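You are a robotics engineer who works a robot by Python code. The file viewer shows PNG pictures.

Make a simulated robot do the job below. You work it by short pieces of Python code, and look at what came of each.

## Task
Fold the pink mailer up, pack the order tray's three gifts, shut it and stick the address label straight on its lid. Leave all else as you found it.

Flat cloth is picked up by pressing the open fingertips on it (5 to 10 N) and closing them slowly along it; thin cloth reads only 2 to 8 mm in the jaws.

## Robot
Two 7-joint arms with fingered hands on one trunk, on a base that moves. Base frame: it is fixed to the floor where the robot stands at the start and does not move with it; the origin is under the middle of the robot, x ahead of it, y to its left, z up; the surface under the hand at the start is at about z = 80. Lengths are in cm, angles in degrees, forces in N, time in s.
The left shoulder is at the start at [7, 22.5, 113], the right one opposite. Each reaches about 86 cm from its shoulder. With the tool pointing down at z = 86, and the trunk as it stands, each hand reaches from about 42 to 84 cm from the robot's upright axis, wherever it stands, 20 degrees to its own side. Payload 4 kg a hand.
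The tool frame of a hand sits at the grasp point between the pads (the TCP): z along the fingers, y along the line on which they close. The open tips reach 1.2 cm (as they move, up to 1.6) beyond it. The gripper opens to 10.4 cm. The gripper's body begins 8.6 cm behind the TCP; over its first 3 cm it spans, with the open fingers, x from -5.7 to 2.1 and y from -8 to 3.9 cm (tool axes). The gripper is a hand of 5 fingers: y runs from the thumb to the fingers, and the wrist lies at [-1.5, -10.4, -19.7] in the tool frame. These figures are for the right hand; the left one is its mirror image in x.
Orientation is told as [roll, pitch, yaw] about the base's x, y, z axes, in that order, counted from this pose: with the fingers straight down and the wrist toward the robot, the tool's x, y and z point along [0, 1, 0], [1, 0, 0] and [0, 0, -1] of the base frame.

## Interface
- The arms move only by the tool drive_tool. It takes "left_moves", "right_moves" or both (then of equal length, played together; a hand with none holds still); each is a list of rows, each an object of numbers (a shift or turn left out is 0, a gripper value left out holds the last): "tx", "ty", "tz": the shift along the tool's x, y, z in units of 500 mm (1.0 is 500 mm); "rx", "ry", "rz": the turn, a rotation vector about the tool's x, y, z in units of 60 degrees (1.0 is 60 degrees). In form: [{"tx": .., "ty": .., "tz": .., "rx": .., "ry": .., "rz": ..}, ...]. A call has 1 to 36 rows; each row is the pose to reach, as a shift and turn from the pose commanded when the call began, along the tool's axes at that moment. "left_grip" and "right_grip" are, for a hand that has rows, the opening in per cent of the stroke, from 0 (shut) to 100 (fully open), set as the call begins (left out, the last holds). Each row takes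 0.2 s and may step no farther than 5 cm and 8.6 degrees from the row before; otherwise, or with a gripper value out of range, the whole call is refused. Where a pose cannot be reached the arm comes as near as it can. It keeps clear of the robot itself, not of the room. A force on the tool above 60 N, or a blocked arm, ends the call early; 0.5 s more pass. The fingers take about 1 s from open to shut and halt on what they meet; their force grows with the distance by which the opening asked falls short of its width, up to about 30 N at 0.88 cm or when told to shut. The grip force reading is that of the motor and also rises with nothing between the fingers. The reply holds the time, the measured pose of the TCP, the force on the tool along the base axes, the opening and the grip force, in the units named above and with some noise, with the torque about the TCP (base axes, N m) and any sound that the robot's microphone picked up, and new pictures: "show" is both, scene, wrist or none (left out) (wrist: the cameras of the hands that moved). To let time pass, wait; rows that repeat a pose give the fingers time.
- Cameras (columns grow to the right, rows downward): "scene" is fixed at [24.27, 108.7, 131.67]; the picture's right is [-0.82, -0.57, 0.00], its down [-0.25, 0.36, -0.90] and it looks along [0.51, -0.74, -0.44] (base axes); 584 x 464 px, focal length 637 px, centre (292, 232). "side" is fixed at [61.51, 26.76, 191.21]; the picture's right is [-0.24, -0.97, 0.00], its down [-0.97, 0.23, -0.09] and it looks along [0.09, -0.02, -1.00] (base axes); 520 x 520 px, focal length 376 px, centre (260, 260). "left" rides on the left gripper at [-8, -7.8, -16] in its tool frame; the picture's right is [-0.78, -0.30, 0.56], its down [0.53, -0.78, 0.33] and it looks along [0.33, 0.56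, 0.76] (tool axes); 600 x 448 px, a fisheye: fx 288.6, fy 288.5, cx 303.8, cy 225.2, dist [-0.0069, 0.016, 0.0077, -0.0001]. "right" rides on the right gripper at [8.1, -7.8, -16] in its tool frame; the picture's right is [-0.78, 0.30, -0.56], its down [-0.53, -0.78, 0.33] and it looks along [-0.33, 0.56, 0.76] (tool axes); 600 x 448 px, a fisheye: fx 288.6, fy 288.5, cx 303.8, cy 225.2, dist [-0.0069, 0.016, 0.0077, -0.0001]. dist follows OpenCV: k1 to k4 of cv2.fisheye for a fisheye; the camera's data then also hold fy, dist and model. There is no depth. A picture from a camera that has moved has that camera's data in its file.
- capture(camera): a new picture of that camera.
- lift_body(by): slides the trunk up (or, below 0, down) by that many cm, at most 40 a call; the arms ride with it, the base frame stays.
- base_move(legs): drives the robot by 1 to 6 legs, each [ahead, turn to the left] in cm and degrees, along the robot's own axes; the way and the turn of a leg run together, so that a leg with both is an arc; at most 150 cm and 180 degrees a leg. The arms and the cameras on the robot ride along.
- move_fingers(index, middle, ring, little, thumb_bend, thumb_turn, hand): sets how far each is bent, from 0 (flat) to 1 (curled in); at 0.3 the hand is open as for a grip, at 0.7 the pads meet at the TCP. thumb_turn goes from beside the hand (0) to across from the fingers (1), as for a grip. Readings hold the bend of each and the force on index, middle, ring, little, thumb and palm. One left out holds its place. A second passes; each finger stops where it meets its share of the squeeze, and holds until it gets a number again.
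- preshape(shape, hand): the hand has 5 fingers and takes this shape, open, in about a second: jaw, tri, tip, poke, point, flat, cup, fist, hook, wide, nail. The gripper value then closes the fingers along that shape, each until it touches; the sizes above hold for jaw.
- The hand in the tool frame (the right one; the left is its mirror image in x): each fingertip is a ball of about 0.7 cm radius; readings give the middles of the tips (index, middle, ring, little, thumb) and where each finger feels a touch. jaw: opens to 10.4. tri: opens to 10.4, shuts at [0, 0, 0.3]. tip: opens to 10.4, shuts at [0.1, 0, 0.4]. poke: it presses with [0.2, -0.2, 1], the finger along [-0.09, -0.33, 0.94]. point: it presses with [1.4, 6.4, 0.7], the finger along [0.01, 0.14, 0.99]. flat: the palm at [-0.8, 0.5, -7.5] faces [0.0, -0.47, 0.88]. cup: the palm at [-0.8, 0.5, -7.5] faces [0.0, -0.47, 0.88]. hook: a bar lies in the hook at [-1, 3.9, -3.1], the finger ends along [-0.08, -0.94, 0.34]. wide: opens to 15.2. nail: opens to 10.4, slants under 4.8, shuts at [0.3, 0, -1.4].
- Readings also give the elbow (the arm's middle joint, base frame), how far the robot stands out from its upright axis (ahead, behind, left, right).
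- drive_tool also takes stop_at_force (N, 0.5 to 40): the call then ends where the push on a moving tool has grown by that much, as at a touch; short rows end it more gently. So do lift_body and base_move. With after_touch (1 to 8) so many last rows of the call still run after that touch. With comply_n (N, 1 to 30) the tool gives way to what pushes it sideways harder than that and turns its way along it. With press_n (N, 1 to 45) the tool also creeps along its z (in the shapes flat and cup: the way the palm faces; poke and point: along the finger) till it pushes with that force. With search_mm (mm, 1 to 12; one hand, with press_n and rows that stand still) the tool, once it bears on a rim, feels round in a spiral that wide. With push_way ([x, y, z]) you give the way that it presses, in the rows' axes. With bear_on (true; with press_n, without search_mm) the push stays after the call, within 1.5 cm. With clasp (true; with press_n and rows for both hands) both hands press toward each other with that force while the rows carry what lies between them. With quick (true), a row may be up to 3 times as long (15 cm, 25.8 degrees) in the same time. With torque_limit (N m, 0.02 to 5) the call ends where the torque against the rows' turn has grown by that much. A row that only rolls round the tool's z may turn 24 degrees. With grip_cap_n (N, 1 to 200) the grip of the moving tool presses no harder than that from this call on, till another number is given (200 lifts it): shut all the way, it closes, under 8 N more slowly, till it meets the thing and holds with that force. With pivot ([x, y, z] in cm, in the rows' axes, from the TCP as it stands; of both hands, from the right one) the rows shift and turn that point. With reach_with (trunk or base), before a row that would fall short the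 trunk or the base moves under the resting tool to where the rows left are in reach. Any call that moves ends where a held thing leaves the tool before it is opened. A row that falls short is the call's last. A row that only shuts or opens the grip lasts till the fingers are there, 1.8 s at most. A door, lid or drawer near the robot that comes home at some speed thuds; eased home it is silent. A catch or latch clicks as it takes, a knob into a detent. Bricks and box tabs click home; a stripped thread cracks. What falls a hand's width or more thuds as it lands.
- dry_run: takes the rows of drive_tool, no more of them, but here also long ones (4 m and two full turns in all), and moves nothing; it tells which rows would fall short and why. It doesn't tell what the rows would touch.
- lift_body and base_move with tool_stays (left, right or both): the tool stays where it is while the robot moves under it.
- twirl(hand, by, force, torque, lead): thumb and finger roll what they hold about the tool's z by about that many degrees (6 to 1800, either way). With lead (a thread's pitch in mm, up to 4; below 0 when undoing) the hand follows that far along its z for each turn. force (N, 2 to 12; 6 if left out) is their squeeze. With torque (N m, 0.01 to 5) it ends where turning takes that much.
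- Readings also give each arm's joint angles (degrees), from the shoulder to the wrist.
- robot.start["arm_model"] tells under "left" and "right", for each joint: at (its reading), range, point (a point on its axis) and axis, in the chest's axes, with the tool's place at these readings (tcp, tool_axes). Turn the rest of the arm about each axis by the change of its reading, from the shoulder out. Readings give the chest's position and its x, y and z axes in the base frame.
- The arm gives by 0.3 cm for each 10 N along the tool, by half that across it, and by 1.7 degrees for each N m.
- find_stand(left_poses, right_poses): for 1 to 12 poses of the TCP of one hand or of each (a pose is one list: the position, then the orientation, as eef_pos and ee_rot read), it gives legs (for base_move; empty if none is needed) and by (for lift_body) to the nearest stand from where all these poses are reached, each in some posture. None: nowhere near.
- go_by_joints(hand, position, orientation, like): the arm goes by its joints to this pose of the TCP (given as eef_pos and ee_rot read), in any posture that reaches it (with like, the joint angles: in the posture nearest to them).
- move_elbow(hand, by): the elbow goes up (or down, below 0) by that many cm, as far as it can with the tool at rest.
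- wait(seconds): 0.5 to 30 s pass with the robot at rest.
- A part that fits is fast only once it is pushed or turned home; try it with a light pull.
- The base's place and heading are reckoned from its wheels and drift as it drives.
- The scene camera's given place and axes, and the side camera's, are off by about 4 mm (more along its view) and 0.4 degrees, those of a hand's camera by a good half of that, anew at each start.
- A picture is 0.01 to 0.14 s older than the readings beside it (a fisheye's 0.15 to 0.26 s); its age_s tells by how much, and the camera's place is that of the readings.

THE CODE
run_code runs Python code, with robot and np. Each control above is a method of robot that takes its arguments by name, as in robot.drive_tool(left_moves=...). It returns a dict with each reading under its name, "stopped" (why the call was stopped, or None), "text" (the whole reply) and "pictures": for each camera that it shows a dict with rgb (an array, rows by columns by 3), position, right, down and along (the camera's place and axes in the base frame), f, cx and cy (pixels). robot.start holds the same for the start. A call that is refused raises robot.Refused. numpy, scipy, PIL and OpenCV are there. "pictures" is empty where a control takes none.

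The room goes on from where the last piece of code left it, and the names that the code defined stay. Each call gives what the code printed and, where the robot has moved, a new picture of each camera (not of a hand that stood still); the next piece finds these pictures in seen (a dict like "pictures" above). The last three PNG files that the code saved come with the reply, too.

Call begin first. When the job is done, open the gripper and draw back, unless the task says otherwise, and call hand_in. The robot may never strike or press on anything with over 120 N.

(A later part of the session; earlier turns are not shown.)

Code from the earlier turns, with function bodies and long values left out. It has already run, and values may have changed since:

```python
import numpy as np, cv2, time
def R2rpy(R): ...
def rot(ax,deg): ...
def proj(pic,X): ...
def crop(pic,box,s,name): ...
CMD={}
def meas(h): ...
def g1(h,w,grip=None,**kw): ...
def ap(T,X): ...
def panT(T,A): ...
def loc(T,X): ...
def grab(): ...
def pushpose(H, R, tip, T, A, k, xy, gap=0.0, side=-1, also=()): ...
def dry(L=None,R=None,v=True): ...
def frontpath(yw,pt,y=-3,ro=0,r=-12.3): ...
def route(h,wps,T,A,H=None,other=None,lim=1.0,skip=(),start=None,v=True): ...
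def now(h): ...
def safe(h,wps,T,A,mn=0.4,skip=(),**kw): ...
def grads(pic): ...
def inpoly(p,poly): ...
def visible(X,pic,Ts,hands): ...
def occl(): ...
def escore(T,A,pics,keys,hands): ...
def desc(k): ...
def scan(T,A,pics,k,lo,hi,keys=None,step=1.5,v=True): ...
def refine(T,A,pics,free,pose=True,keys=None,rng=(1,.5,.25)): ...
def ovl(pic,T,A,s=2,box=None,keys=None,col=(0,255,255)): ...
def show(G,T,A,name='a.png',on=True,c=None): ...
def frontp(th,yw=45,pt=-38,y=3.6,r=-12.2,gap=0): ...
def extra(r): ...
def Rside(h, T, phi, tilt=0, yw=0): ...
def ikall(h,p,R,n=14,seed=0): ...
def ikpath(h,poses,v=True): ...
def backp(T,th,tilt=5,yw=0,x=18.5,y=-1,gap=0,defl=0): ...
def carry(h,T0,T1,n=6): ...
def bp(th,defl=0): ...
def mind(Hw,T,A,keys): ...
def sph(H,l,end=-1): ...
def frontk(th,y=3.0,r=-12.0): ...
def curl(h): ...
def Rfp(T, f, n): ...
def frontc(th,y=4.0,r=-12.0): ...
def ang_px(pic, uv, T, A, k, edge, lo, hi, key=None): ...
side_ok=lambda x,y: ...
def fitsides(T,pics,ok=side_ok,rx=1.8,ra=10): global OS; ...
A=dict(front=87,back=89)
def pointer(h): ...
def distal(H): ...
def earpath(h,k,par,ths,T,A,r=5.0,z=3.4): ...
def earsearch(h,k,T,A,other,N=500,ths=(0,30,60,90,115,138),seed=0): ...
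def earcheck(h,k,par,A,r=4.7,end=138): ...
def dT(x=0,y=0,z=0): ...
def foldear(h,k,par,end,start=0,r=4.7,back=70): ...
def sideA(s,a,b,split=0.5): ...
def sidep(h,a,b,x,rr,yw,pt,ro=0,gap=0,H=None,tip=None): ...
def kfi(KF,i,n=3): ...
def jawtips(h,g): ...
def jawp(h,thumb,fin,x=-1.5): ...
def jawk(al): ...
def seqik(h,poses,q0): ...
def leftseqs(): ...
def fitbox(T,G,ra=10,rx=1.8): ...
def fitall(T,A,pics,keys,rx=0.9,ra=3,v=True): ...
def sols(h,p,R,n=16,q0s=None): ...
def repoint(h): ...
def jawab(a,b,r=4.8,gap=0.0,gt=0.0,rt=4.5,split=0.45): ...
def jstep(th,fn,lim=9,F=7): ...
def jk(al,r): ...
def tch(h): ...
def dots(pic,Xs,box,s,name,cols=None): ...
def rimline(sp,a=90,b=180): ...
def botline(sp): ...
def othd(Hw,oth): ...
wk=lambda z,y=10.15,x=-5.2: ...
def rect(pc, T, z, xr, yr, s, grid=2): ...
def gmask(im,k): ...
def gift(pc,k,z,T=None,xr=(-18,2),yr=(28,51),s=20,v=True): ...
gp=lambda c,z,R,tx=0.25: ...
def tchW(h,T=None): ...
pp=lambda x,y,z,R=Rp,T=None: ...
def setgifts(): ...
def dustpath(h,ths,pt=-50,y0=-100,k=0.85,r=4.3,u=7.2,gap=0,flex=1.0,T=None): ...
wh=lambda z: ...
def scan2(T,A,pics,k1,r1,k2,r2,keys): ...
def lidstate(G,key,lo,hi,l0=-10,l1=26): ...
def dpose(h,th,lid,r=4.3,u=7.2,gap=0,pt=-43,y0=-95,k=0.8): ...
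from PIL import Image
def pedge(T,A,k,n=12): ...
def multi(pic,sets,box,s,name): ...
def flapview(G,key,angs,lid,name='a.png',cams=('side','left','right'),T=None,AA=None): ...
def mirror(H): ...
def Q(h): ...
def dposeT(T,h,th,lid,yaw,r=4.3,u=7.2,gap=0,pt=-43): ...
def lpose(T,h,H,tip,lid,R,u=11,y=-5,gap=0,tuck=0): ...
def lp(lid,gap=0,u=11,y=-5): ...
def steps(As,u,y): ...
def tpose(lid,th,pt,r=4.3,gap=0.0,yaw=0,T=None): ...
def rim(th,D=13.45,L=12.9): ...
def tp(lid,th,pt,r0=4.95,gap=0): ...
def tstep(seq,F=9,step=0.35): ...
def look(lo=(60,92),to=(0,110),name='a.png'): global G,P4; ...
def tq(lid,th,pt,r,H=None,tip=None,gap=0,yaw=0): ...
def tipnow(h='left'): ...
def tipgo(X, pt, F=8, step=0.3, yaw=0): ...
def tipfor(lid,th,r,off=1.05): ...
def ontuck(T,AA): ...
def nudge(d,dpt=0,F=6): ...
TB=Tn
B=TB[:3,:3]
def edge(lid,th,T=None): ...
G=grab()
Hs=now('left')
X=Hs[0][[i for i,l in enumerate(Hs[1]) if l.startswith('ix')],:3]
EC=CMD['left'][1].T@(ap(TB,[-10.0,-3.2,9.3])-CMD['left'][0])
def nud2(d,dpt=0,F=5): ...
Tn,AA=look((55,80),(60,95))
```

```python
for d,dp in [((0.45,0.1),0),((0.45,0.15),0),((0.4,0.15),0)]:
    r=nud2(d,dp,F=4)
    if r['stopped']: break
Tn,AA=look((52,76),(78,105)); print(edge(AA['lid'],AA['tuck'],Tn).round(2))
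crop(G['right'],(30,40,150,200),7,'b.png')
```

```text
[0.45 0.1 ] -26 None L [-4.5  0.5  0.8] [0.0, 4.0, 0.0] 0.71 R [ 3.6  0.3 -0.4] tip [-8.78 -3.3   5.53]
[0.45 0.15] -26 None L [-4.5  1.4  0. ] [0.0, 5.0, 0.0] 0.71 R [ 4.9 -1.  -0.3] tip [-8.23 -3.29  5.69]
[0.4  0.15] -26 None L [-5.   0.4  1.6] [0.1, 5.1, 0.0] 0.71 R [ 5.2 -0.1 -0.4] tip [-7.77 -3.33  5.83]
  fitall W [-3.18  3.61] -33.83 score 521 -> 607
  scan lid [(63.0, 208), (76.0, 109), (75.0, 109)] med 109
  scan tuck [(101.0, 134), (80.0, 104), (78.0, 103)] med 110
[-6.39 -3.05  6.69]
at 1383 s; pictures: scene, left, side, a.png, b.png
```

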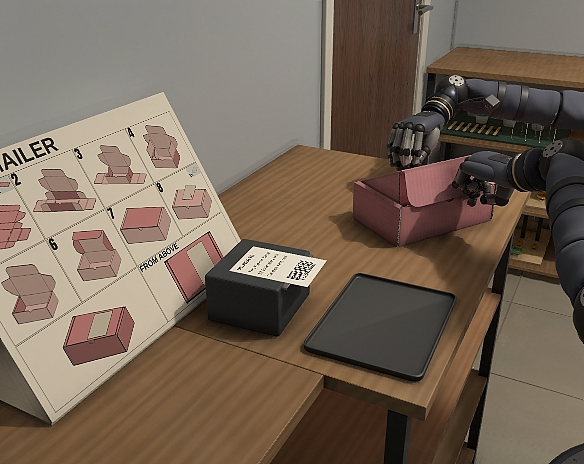

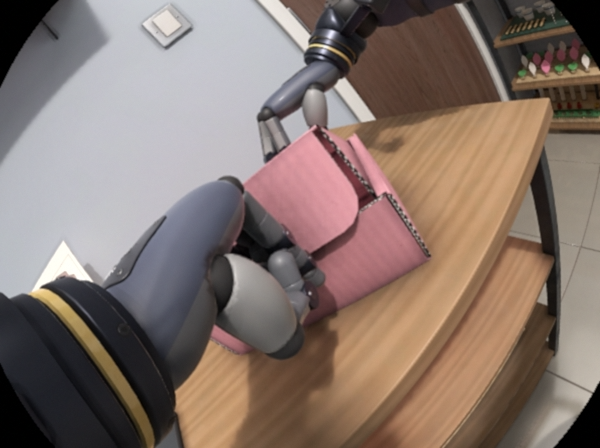

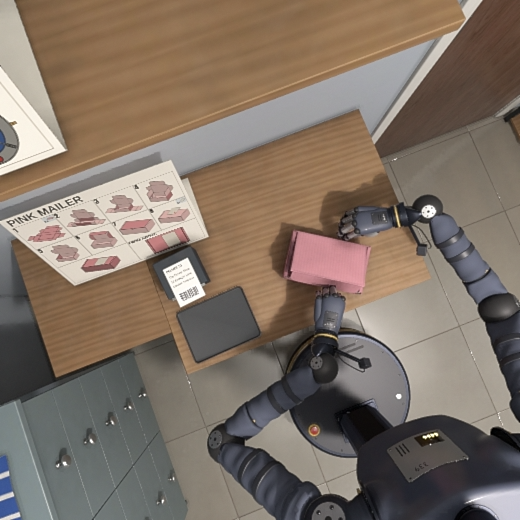

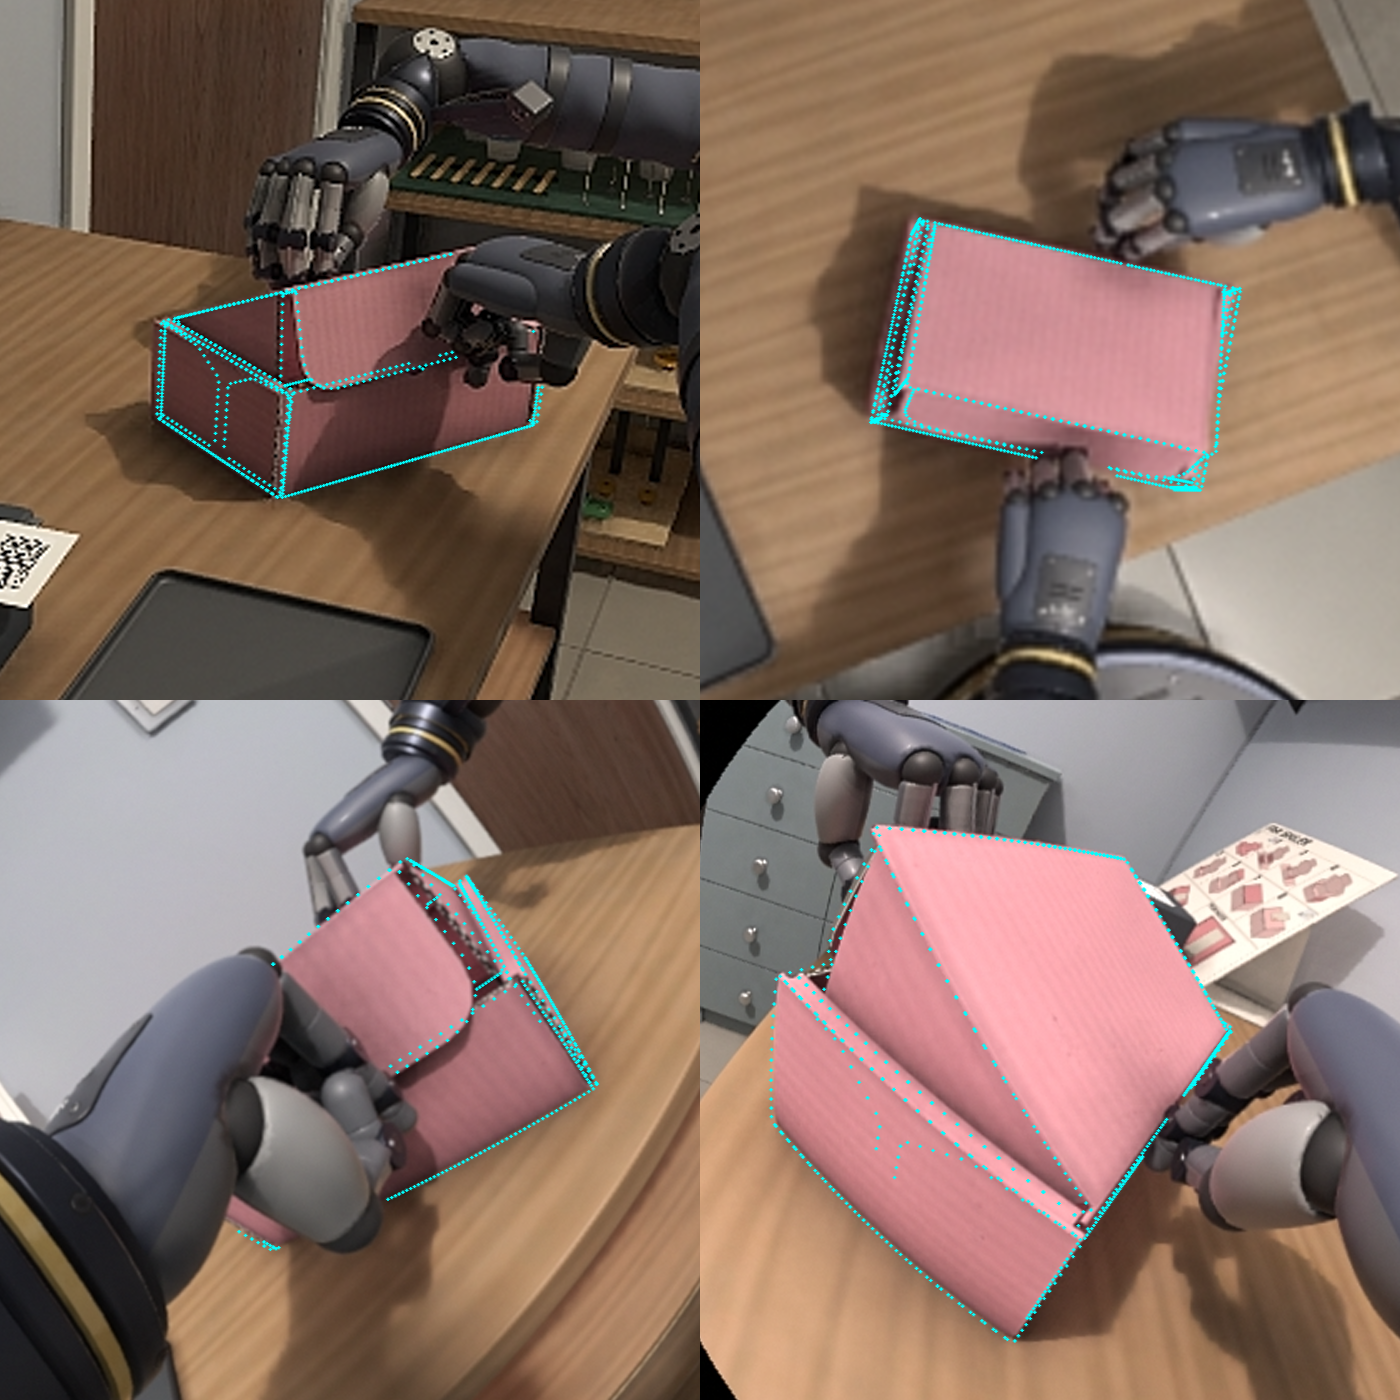

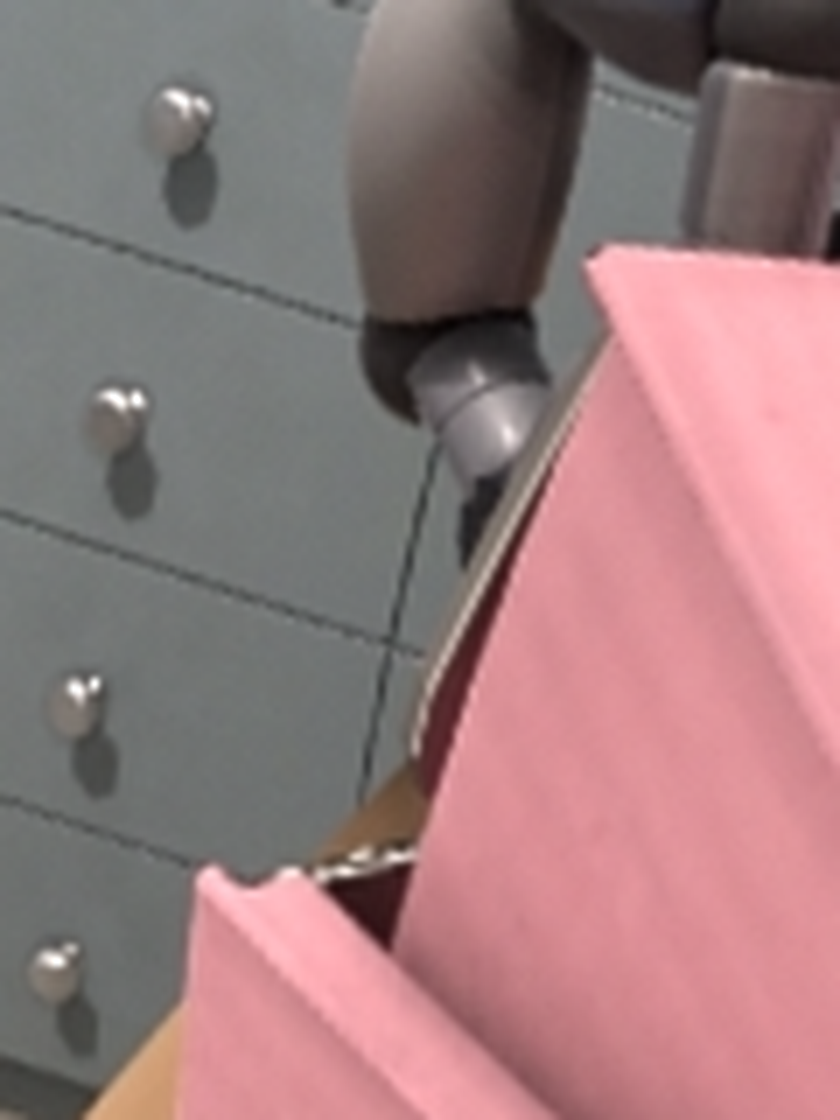

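```python
def zoomv(name='a.png',cands=None,T=None):
    T=Tn if T is None else T
    ims=[]
    for c,X,r in (('scene',(-6.5,6,8.5),34),('left',(-6.5,-7,8.5),62),('side',(-6.5,0,8.5),48)):
        u=np.ravel(proj(G[c],ap(T,X)))[:2]; box=tuple(int(v) for v in (u[0]-r,u[1]-r,u[0]+r,u[1]+r))
        sets=[] if not cands else [(pedge(T,{**A,'lid':l,'tuck':t},'tuck'),col) for (l,t),col in zip(cands,('yellow','cyan','lime'))]
        ims.append(multi(G[c],sets,box,640/(2*r),None).resize((640,640)))
    o=Image.new('RGB',(1920,640)); [o.paste(im,(640*i,0)) for i,im in enumerate(ims)]; o.save(name)
zoomv('a.png'); zoomv('b.png',[(63,92),(63,97),(63,102)])
print([ (c,edge(*c).round(2)) for c in [(63,92),(63,97),(63,102),(60,102),(58,104),(57,105)]])
print(tch('left'))
```

```text
[((63, 92), array([-7.61, -3.  ,  7.06])), ((63, 97), array([-7.07, -3.  ,  6.84])), ((63, 102), array([-6.53, -3.  ,  6.66])), ((60, 102), array([-6.54, -3.  ,  7.36])), ((58, 104), array([-6.3 , -3.  ,  7.74])), ((57, 105), array([-6.18, -3.  ,  7.93]))]
[None, [-5.62, -1.91, 9.99], None, None, None]
at 1383 s; pictures: a.png, b.png
```

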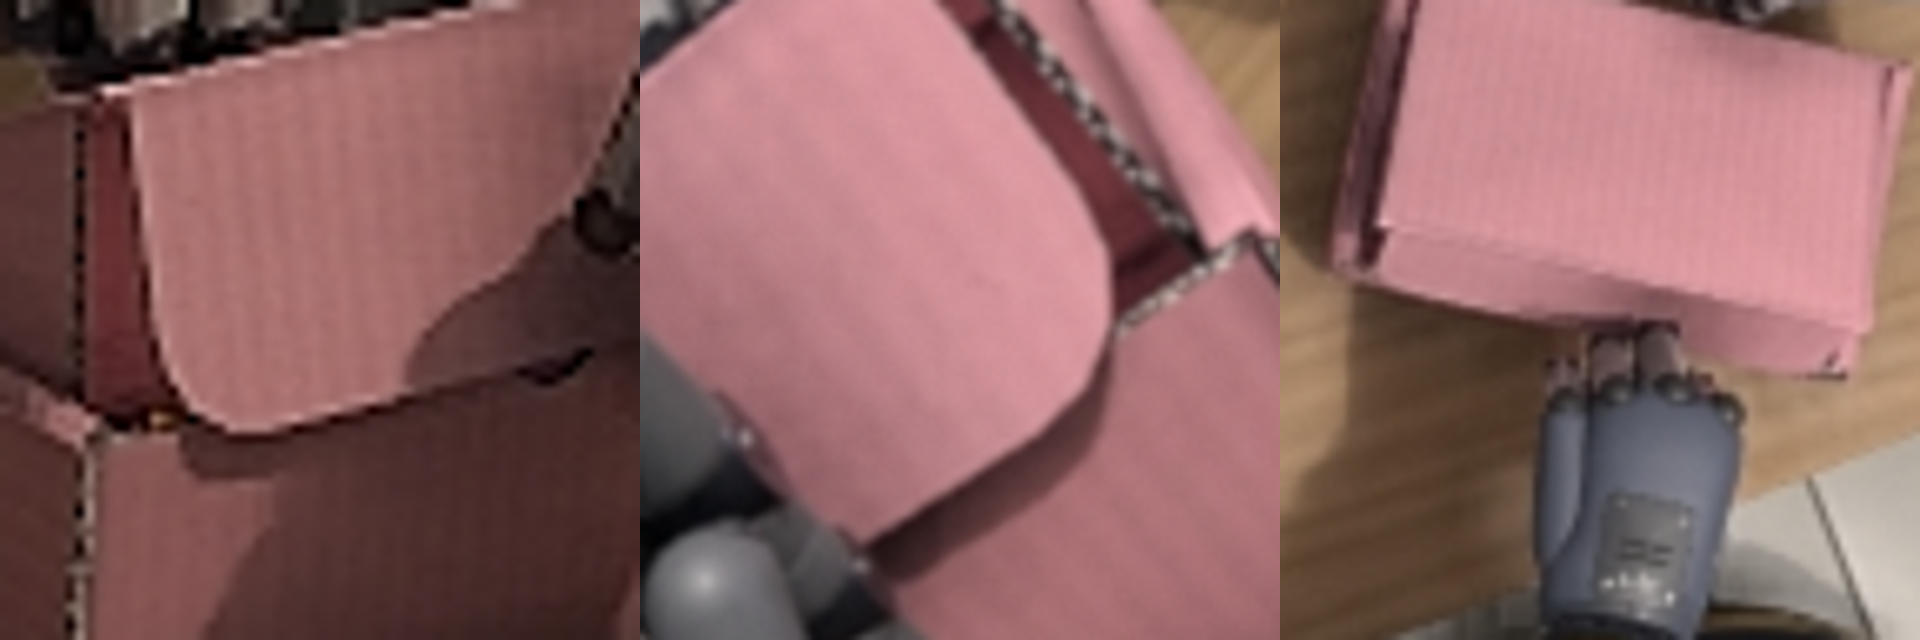

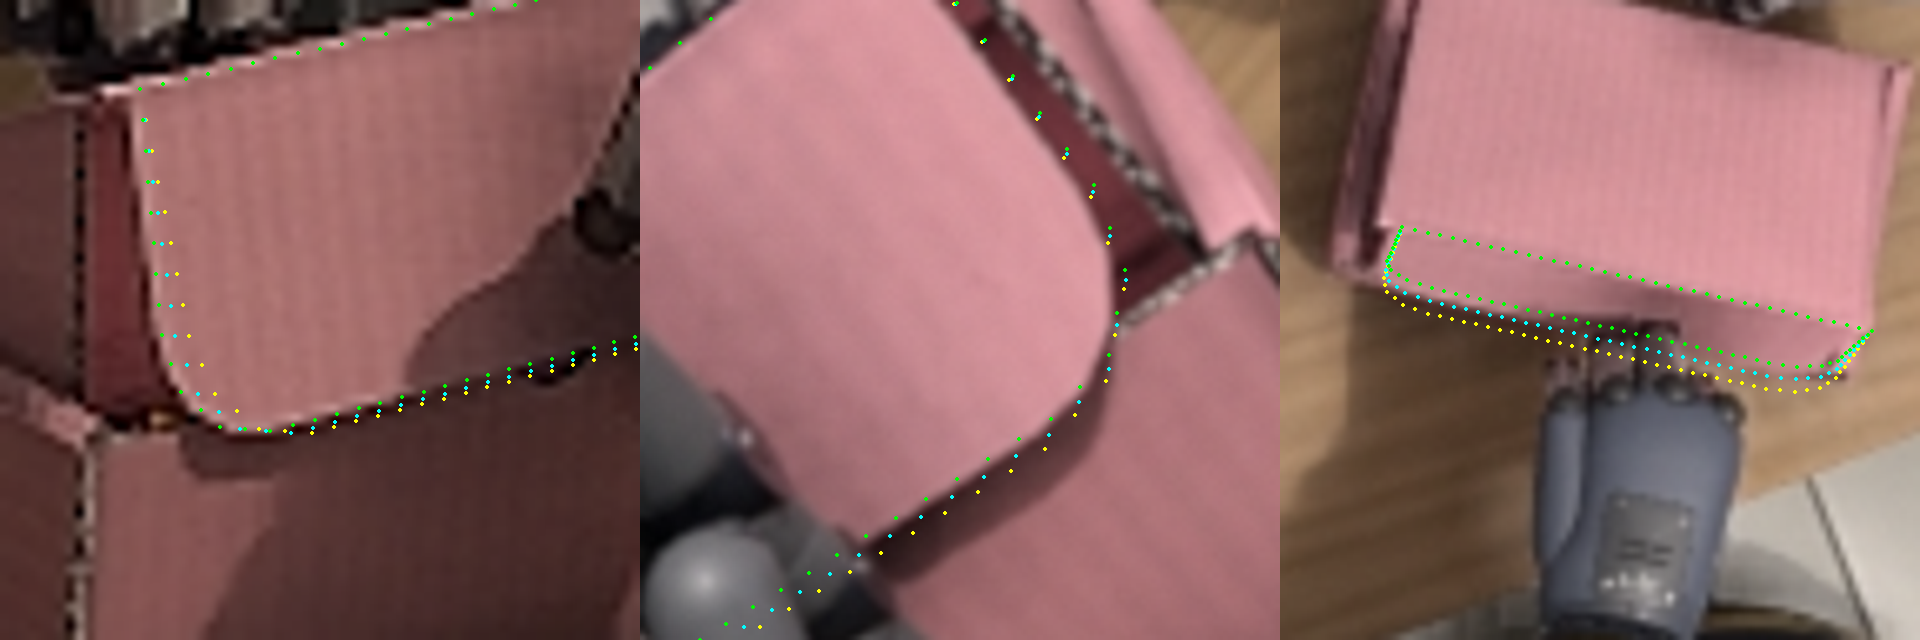

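```python
EC=meas('left')[1].T@(ap(TB,[-6.3,-1.9,9.8])-meas('left')[0])
def kp(l,t,r=3.2): return loc(TB,ap(panT(TB,{**A,'lid':l,'tuck':t})['tuck'],[26.7+r,-2,-0.8]))
print((kp(60,98)-kp(63,98)).round(2),(kp(58.5,104)-kp(63,98)).round(2))
for d,dp in [((0.15,0.45),4),((0.15,0.4),4)]:
    r=nud2(d,dp,F=4)
    if r['stopped']: break
Tn,AA=look((52,70),(90,110)); zoomv('b.png'); print(tch('left'))
```

```text
[0.18 0.   0.7 ] [0.57 0.   0.84]
[0.15 0.45] -22 None L [-4.5  0.7  0.4] [0.0, 4.7, 0.0] 0.71 R [ 5.1 -0.9 -0.5] tip [-7.87 -3.3   6.35]
[0.15 0.4 ] -18 None L [-5.1  0.6  0. ] [0.0, 4.6, 0.0] 0.71 R [ 5.4 -1.6 -0.4] tip [-8.02 -3.41  7.05]
  fitall W [-3.18  3.61] -33.38 score 574 -> 637
  scan lid [(59.5, 196), (67.0, 87), (69.0, 87)] med 90
  scan tuck [(104.0, 127), (100.0, 121)] med 115
[None, [-5.28, -2.09, 10.92], None, None, None]
at 1384 s; pictures: scene, left, side, a.png, b.png
```

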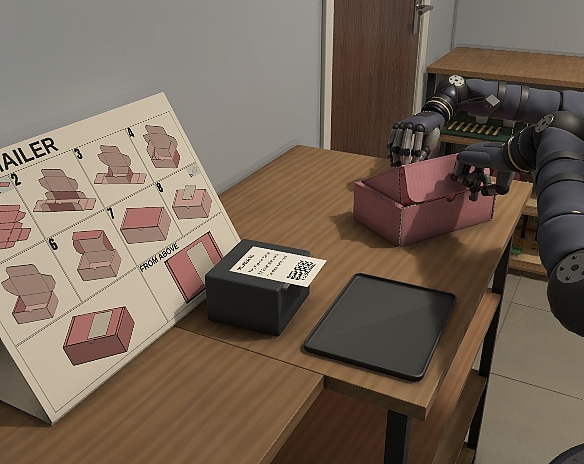

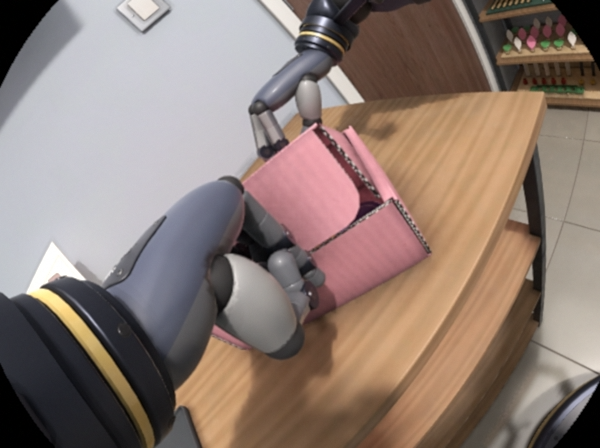

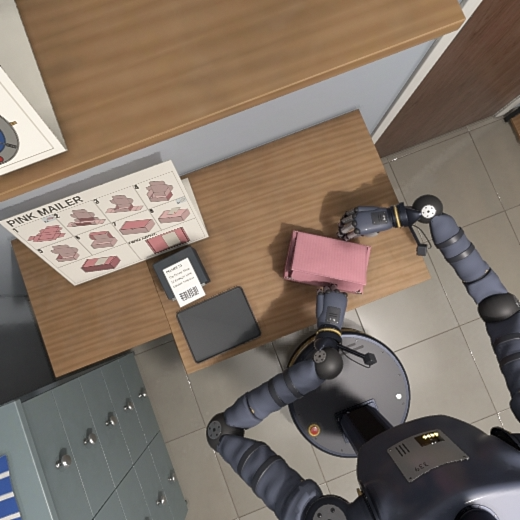

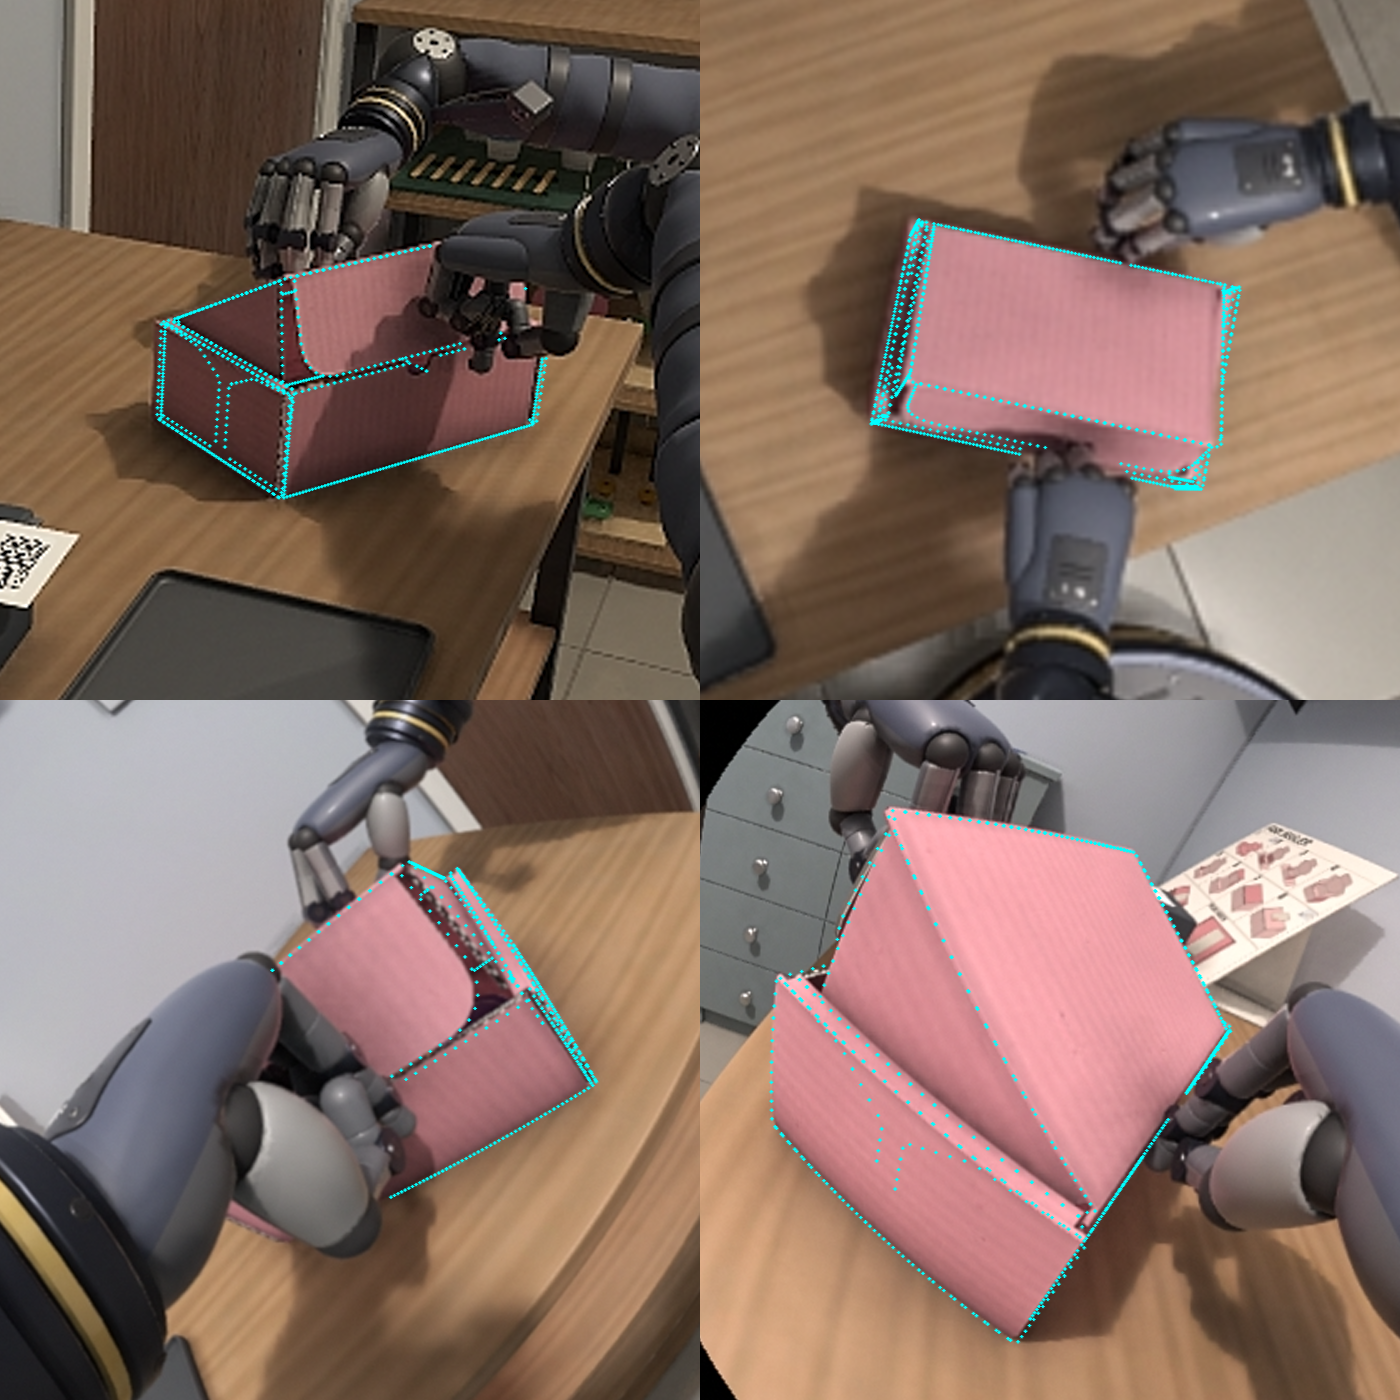

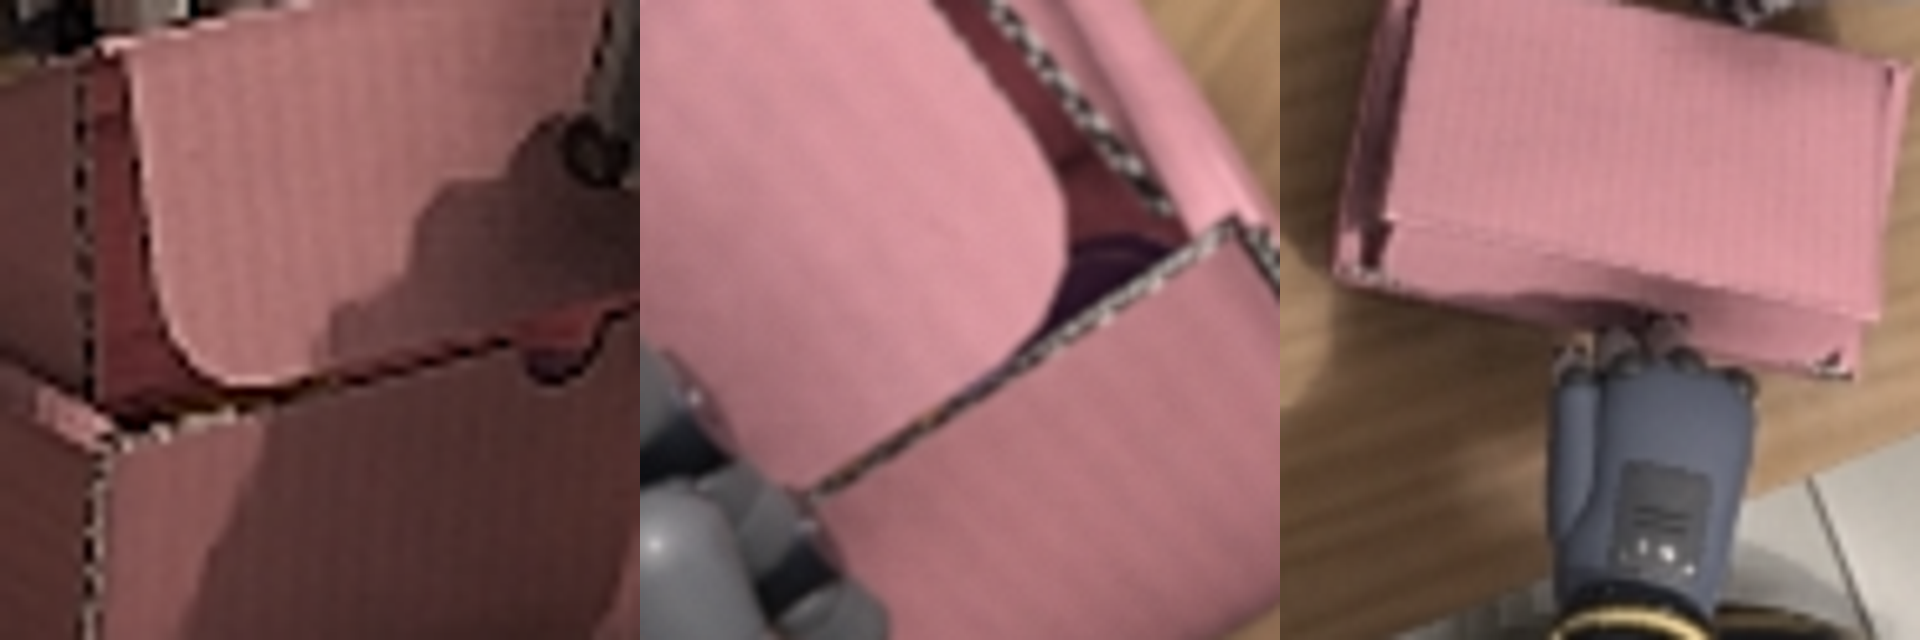

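```python
r=nud2((0.25,0.08),0,F=4)
G=grab(); zoomv('b.png'); crop(G['right'],(40,80,130,190),9,'a.png')
```

```text
[0.25 0.08] -18 None L [-3.4  1.2  0.2] [0.0, 4.6, 0.1] 0.71 R [ 4.5 -0.7  0. ] tip [-7.78 -3.28  7.04]
at 1385 s; pictures: scene, side, b.png, a.png
```

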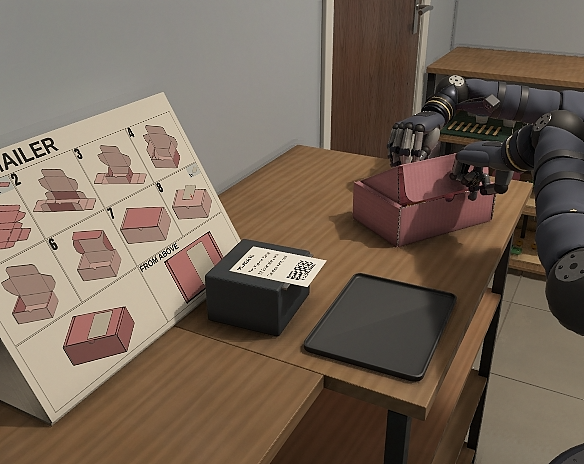

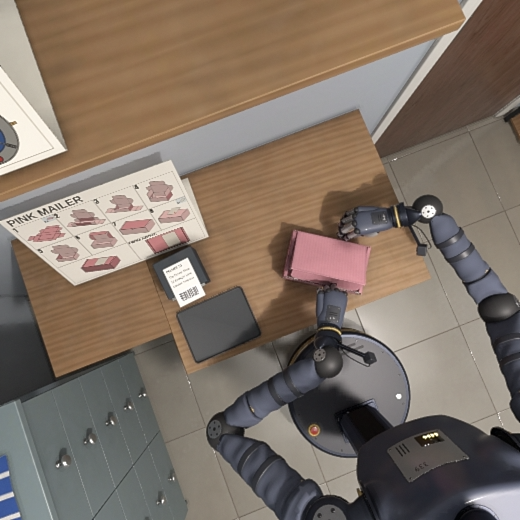

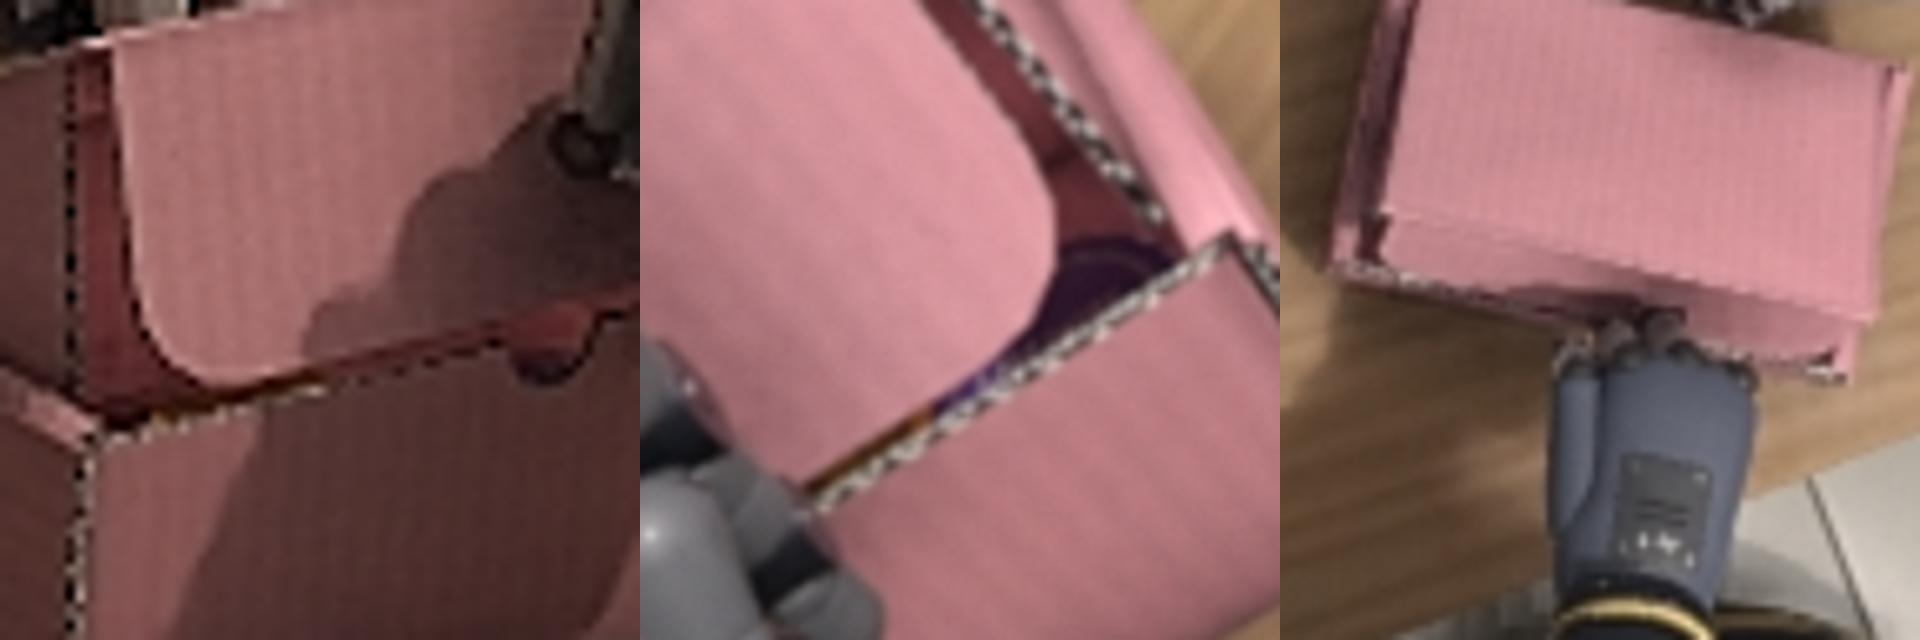

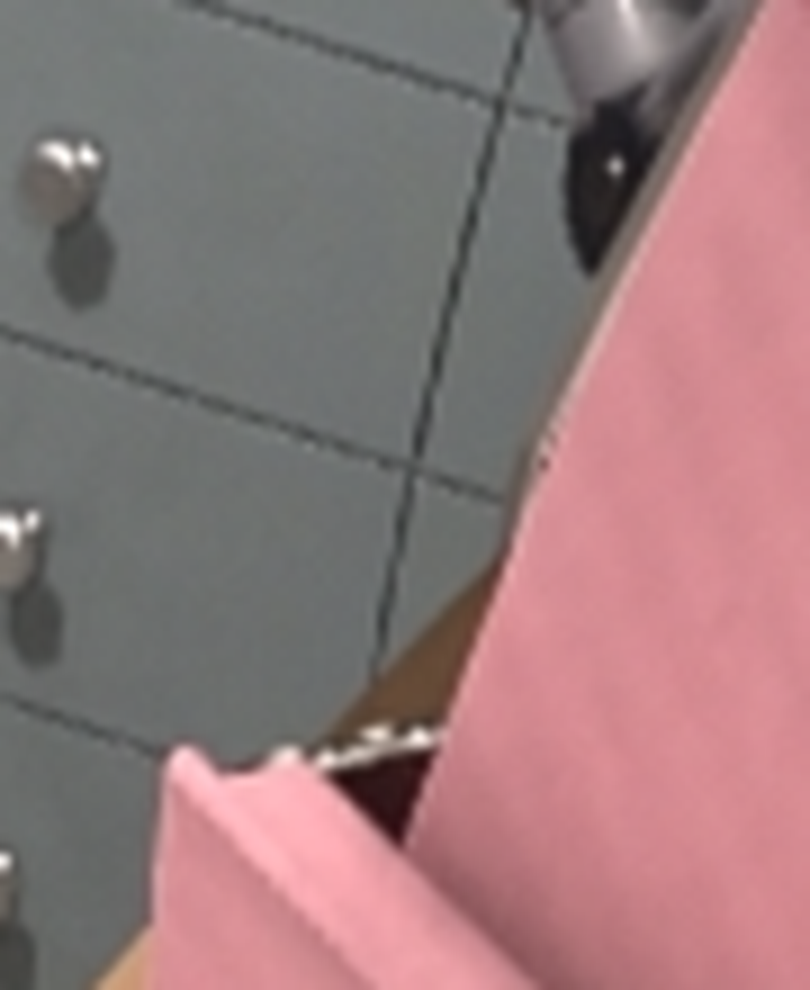

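```python
for d in [(-0.07,-0.35),(-0.09,-0.35)]:
    r=nud2(d,0,F=3)
G=grab(); zoomv('b.png'); print(tch('left'))
```

```text
[-0.07 -0.35] -18 None L [-4.9 -0.6  1.8] [0.0, 4.4, 0.0] 0.71 R [ 3.8 -0.6 -0.2] tip [-7.83 -3.26  6.63]
[-0.09 -0.35] -18 None L [-3.5  1.1  1.6] [0.0, 4.3, 0.0] 0.71 R [ 3.9 -1.4  0.6] tip [-7.96 -3.27  6.34]
[None, [-5.33, -1.91, 10.35], None, None, None]
at 1387 s; pictures: scene, left, side, b.png
```

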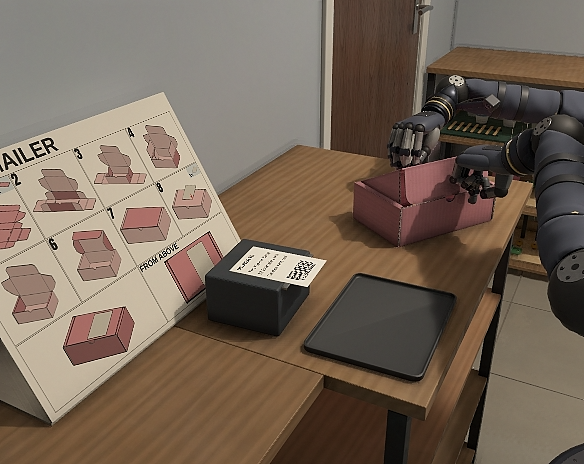

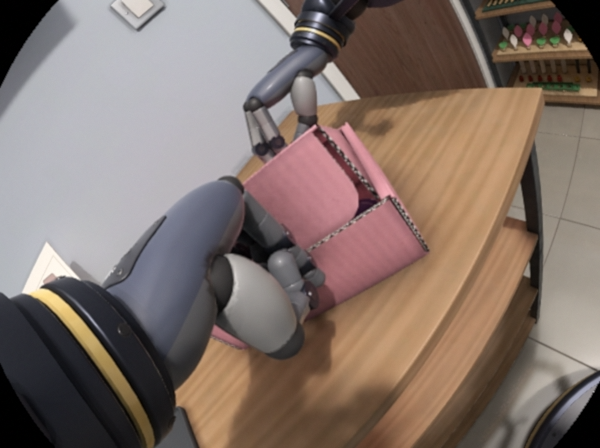

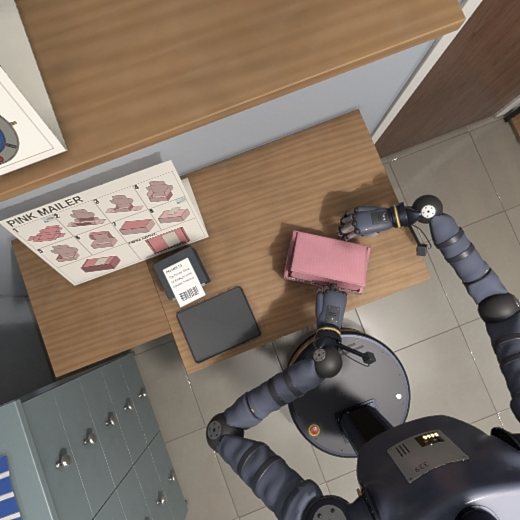

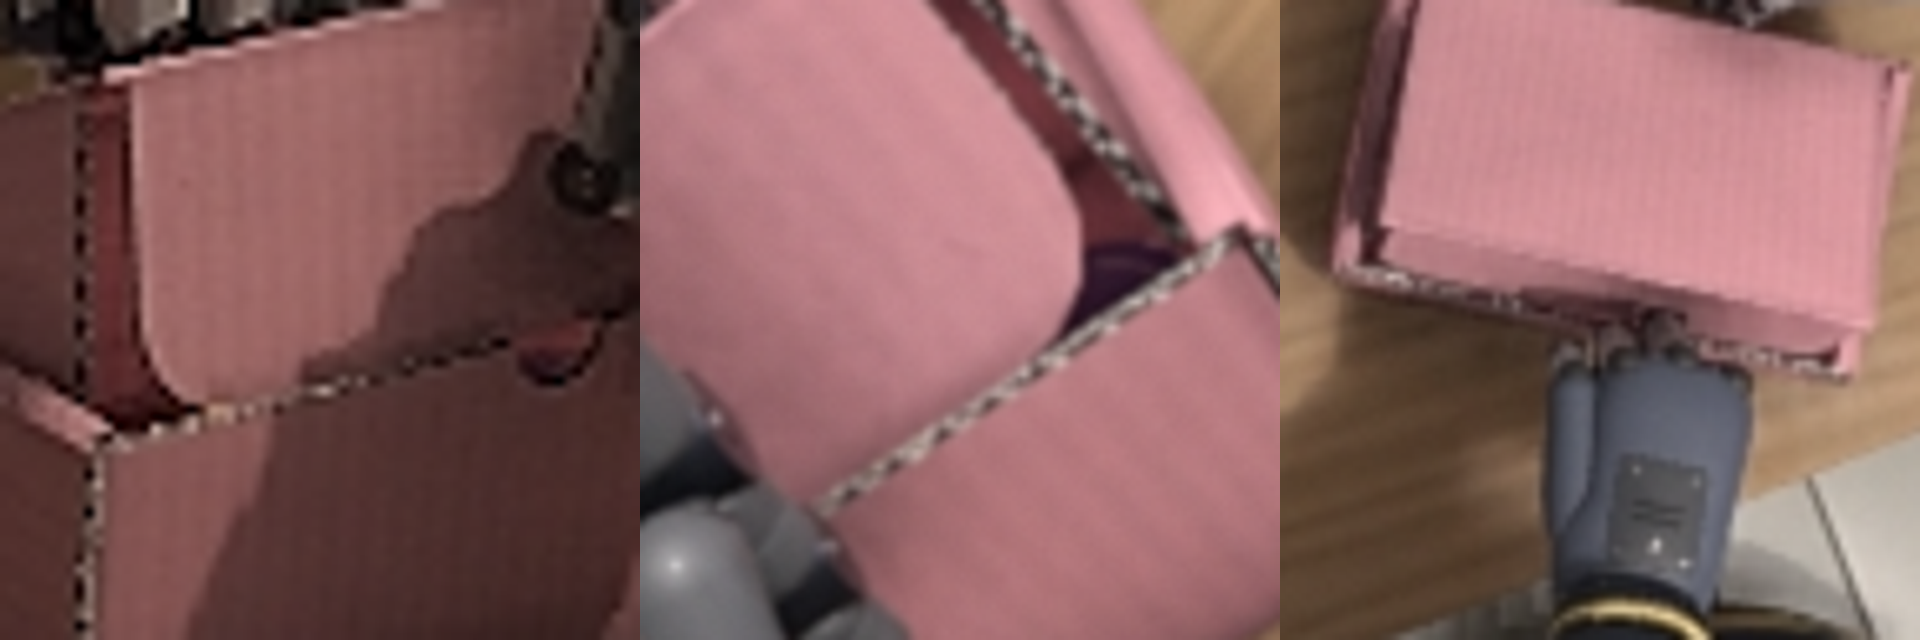

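```python
for d in [(-0.15,-0.4),(-0.2,-0.4),(-0.25,-0.4)]:
    r=nud2(d,0,F=3)
for d in [(-0.5,-0.15),(-1.2,0)]:
    r=nud2(d,0,F=8)
Tn,AA=look((60,80),(88,106)); zoomv('b.png')
```

```text
[-0.15 -0.4 ] -18 None L [-3.  -0.5  0.5] [0.0, 3.6, 0.0] 0.71 R [ 3.1  0.1 -0.1] tip [-7.9  -3.43  5.93]
[-0.2 -0.4] -18 None L [-2.6  1.3  0.8] [0.0, 2.8, 0.0] 0.71 R [ 3.7 -0.8  0.6] tip [-8.26 -3.29  5.44]
[-0.25 -0.4 ] -18 None L [-1.2 -0.5 -0.2] [0.0, 1.3, 0.1] 0.71 R [1.  0.1 0.2] tip [-8.39 -3.3   5.18]
[-0.5  -0.15] -18 None L [-0.4  0.2 -0.4] [0.0, 0.0, 0.0] 0.71 R [ 0.8  0.2 -1. ] tip [-8.77 -3.37  4.74]
[-1.2  0. ] -18 None L [-0.2 -0.1  0.1] [0.1, 0.0, 0.0] 0.71 R [-0.  -1.1  0.1] tip [-10.03  -3.26   4.9 ]
  fitall W [-3.2  3.9] -34.05 score 662 -> 708
  scan lid [(66.5, 269), (79.5, 135), (78.0, 135)] med 135
  scan tuck [(106.0, 129), (102.0, 125), (99.0, 123)] med 121
at 1392 s; pictures: scene, left, side, a.png, b.png
```

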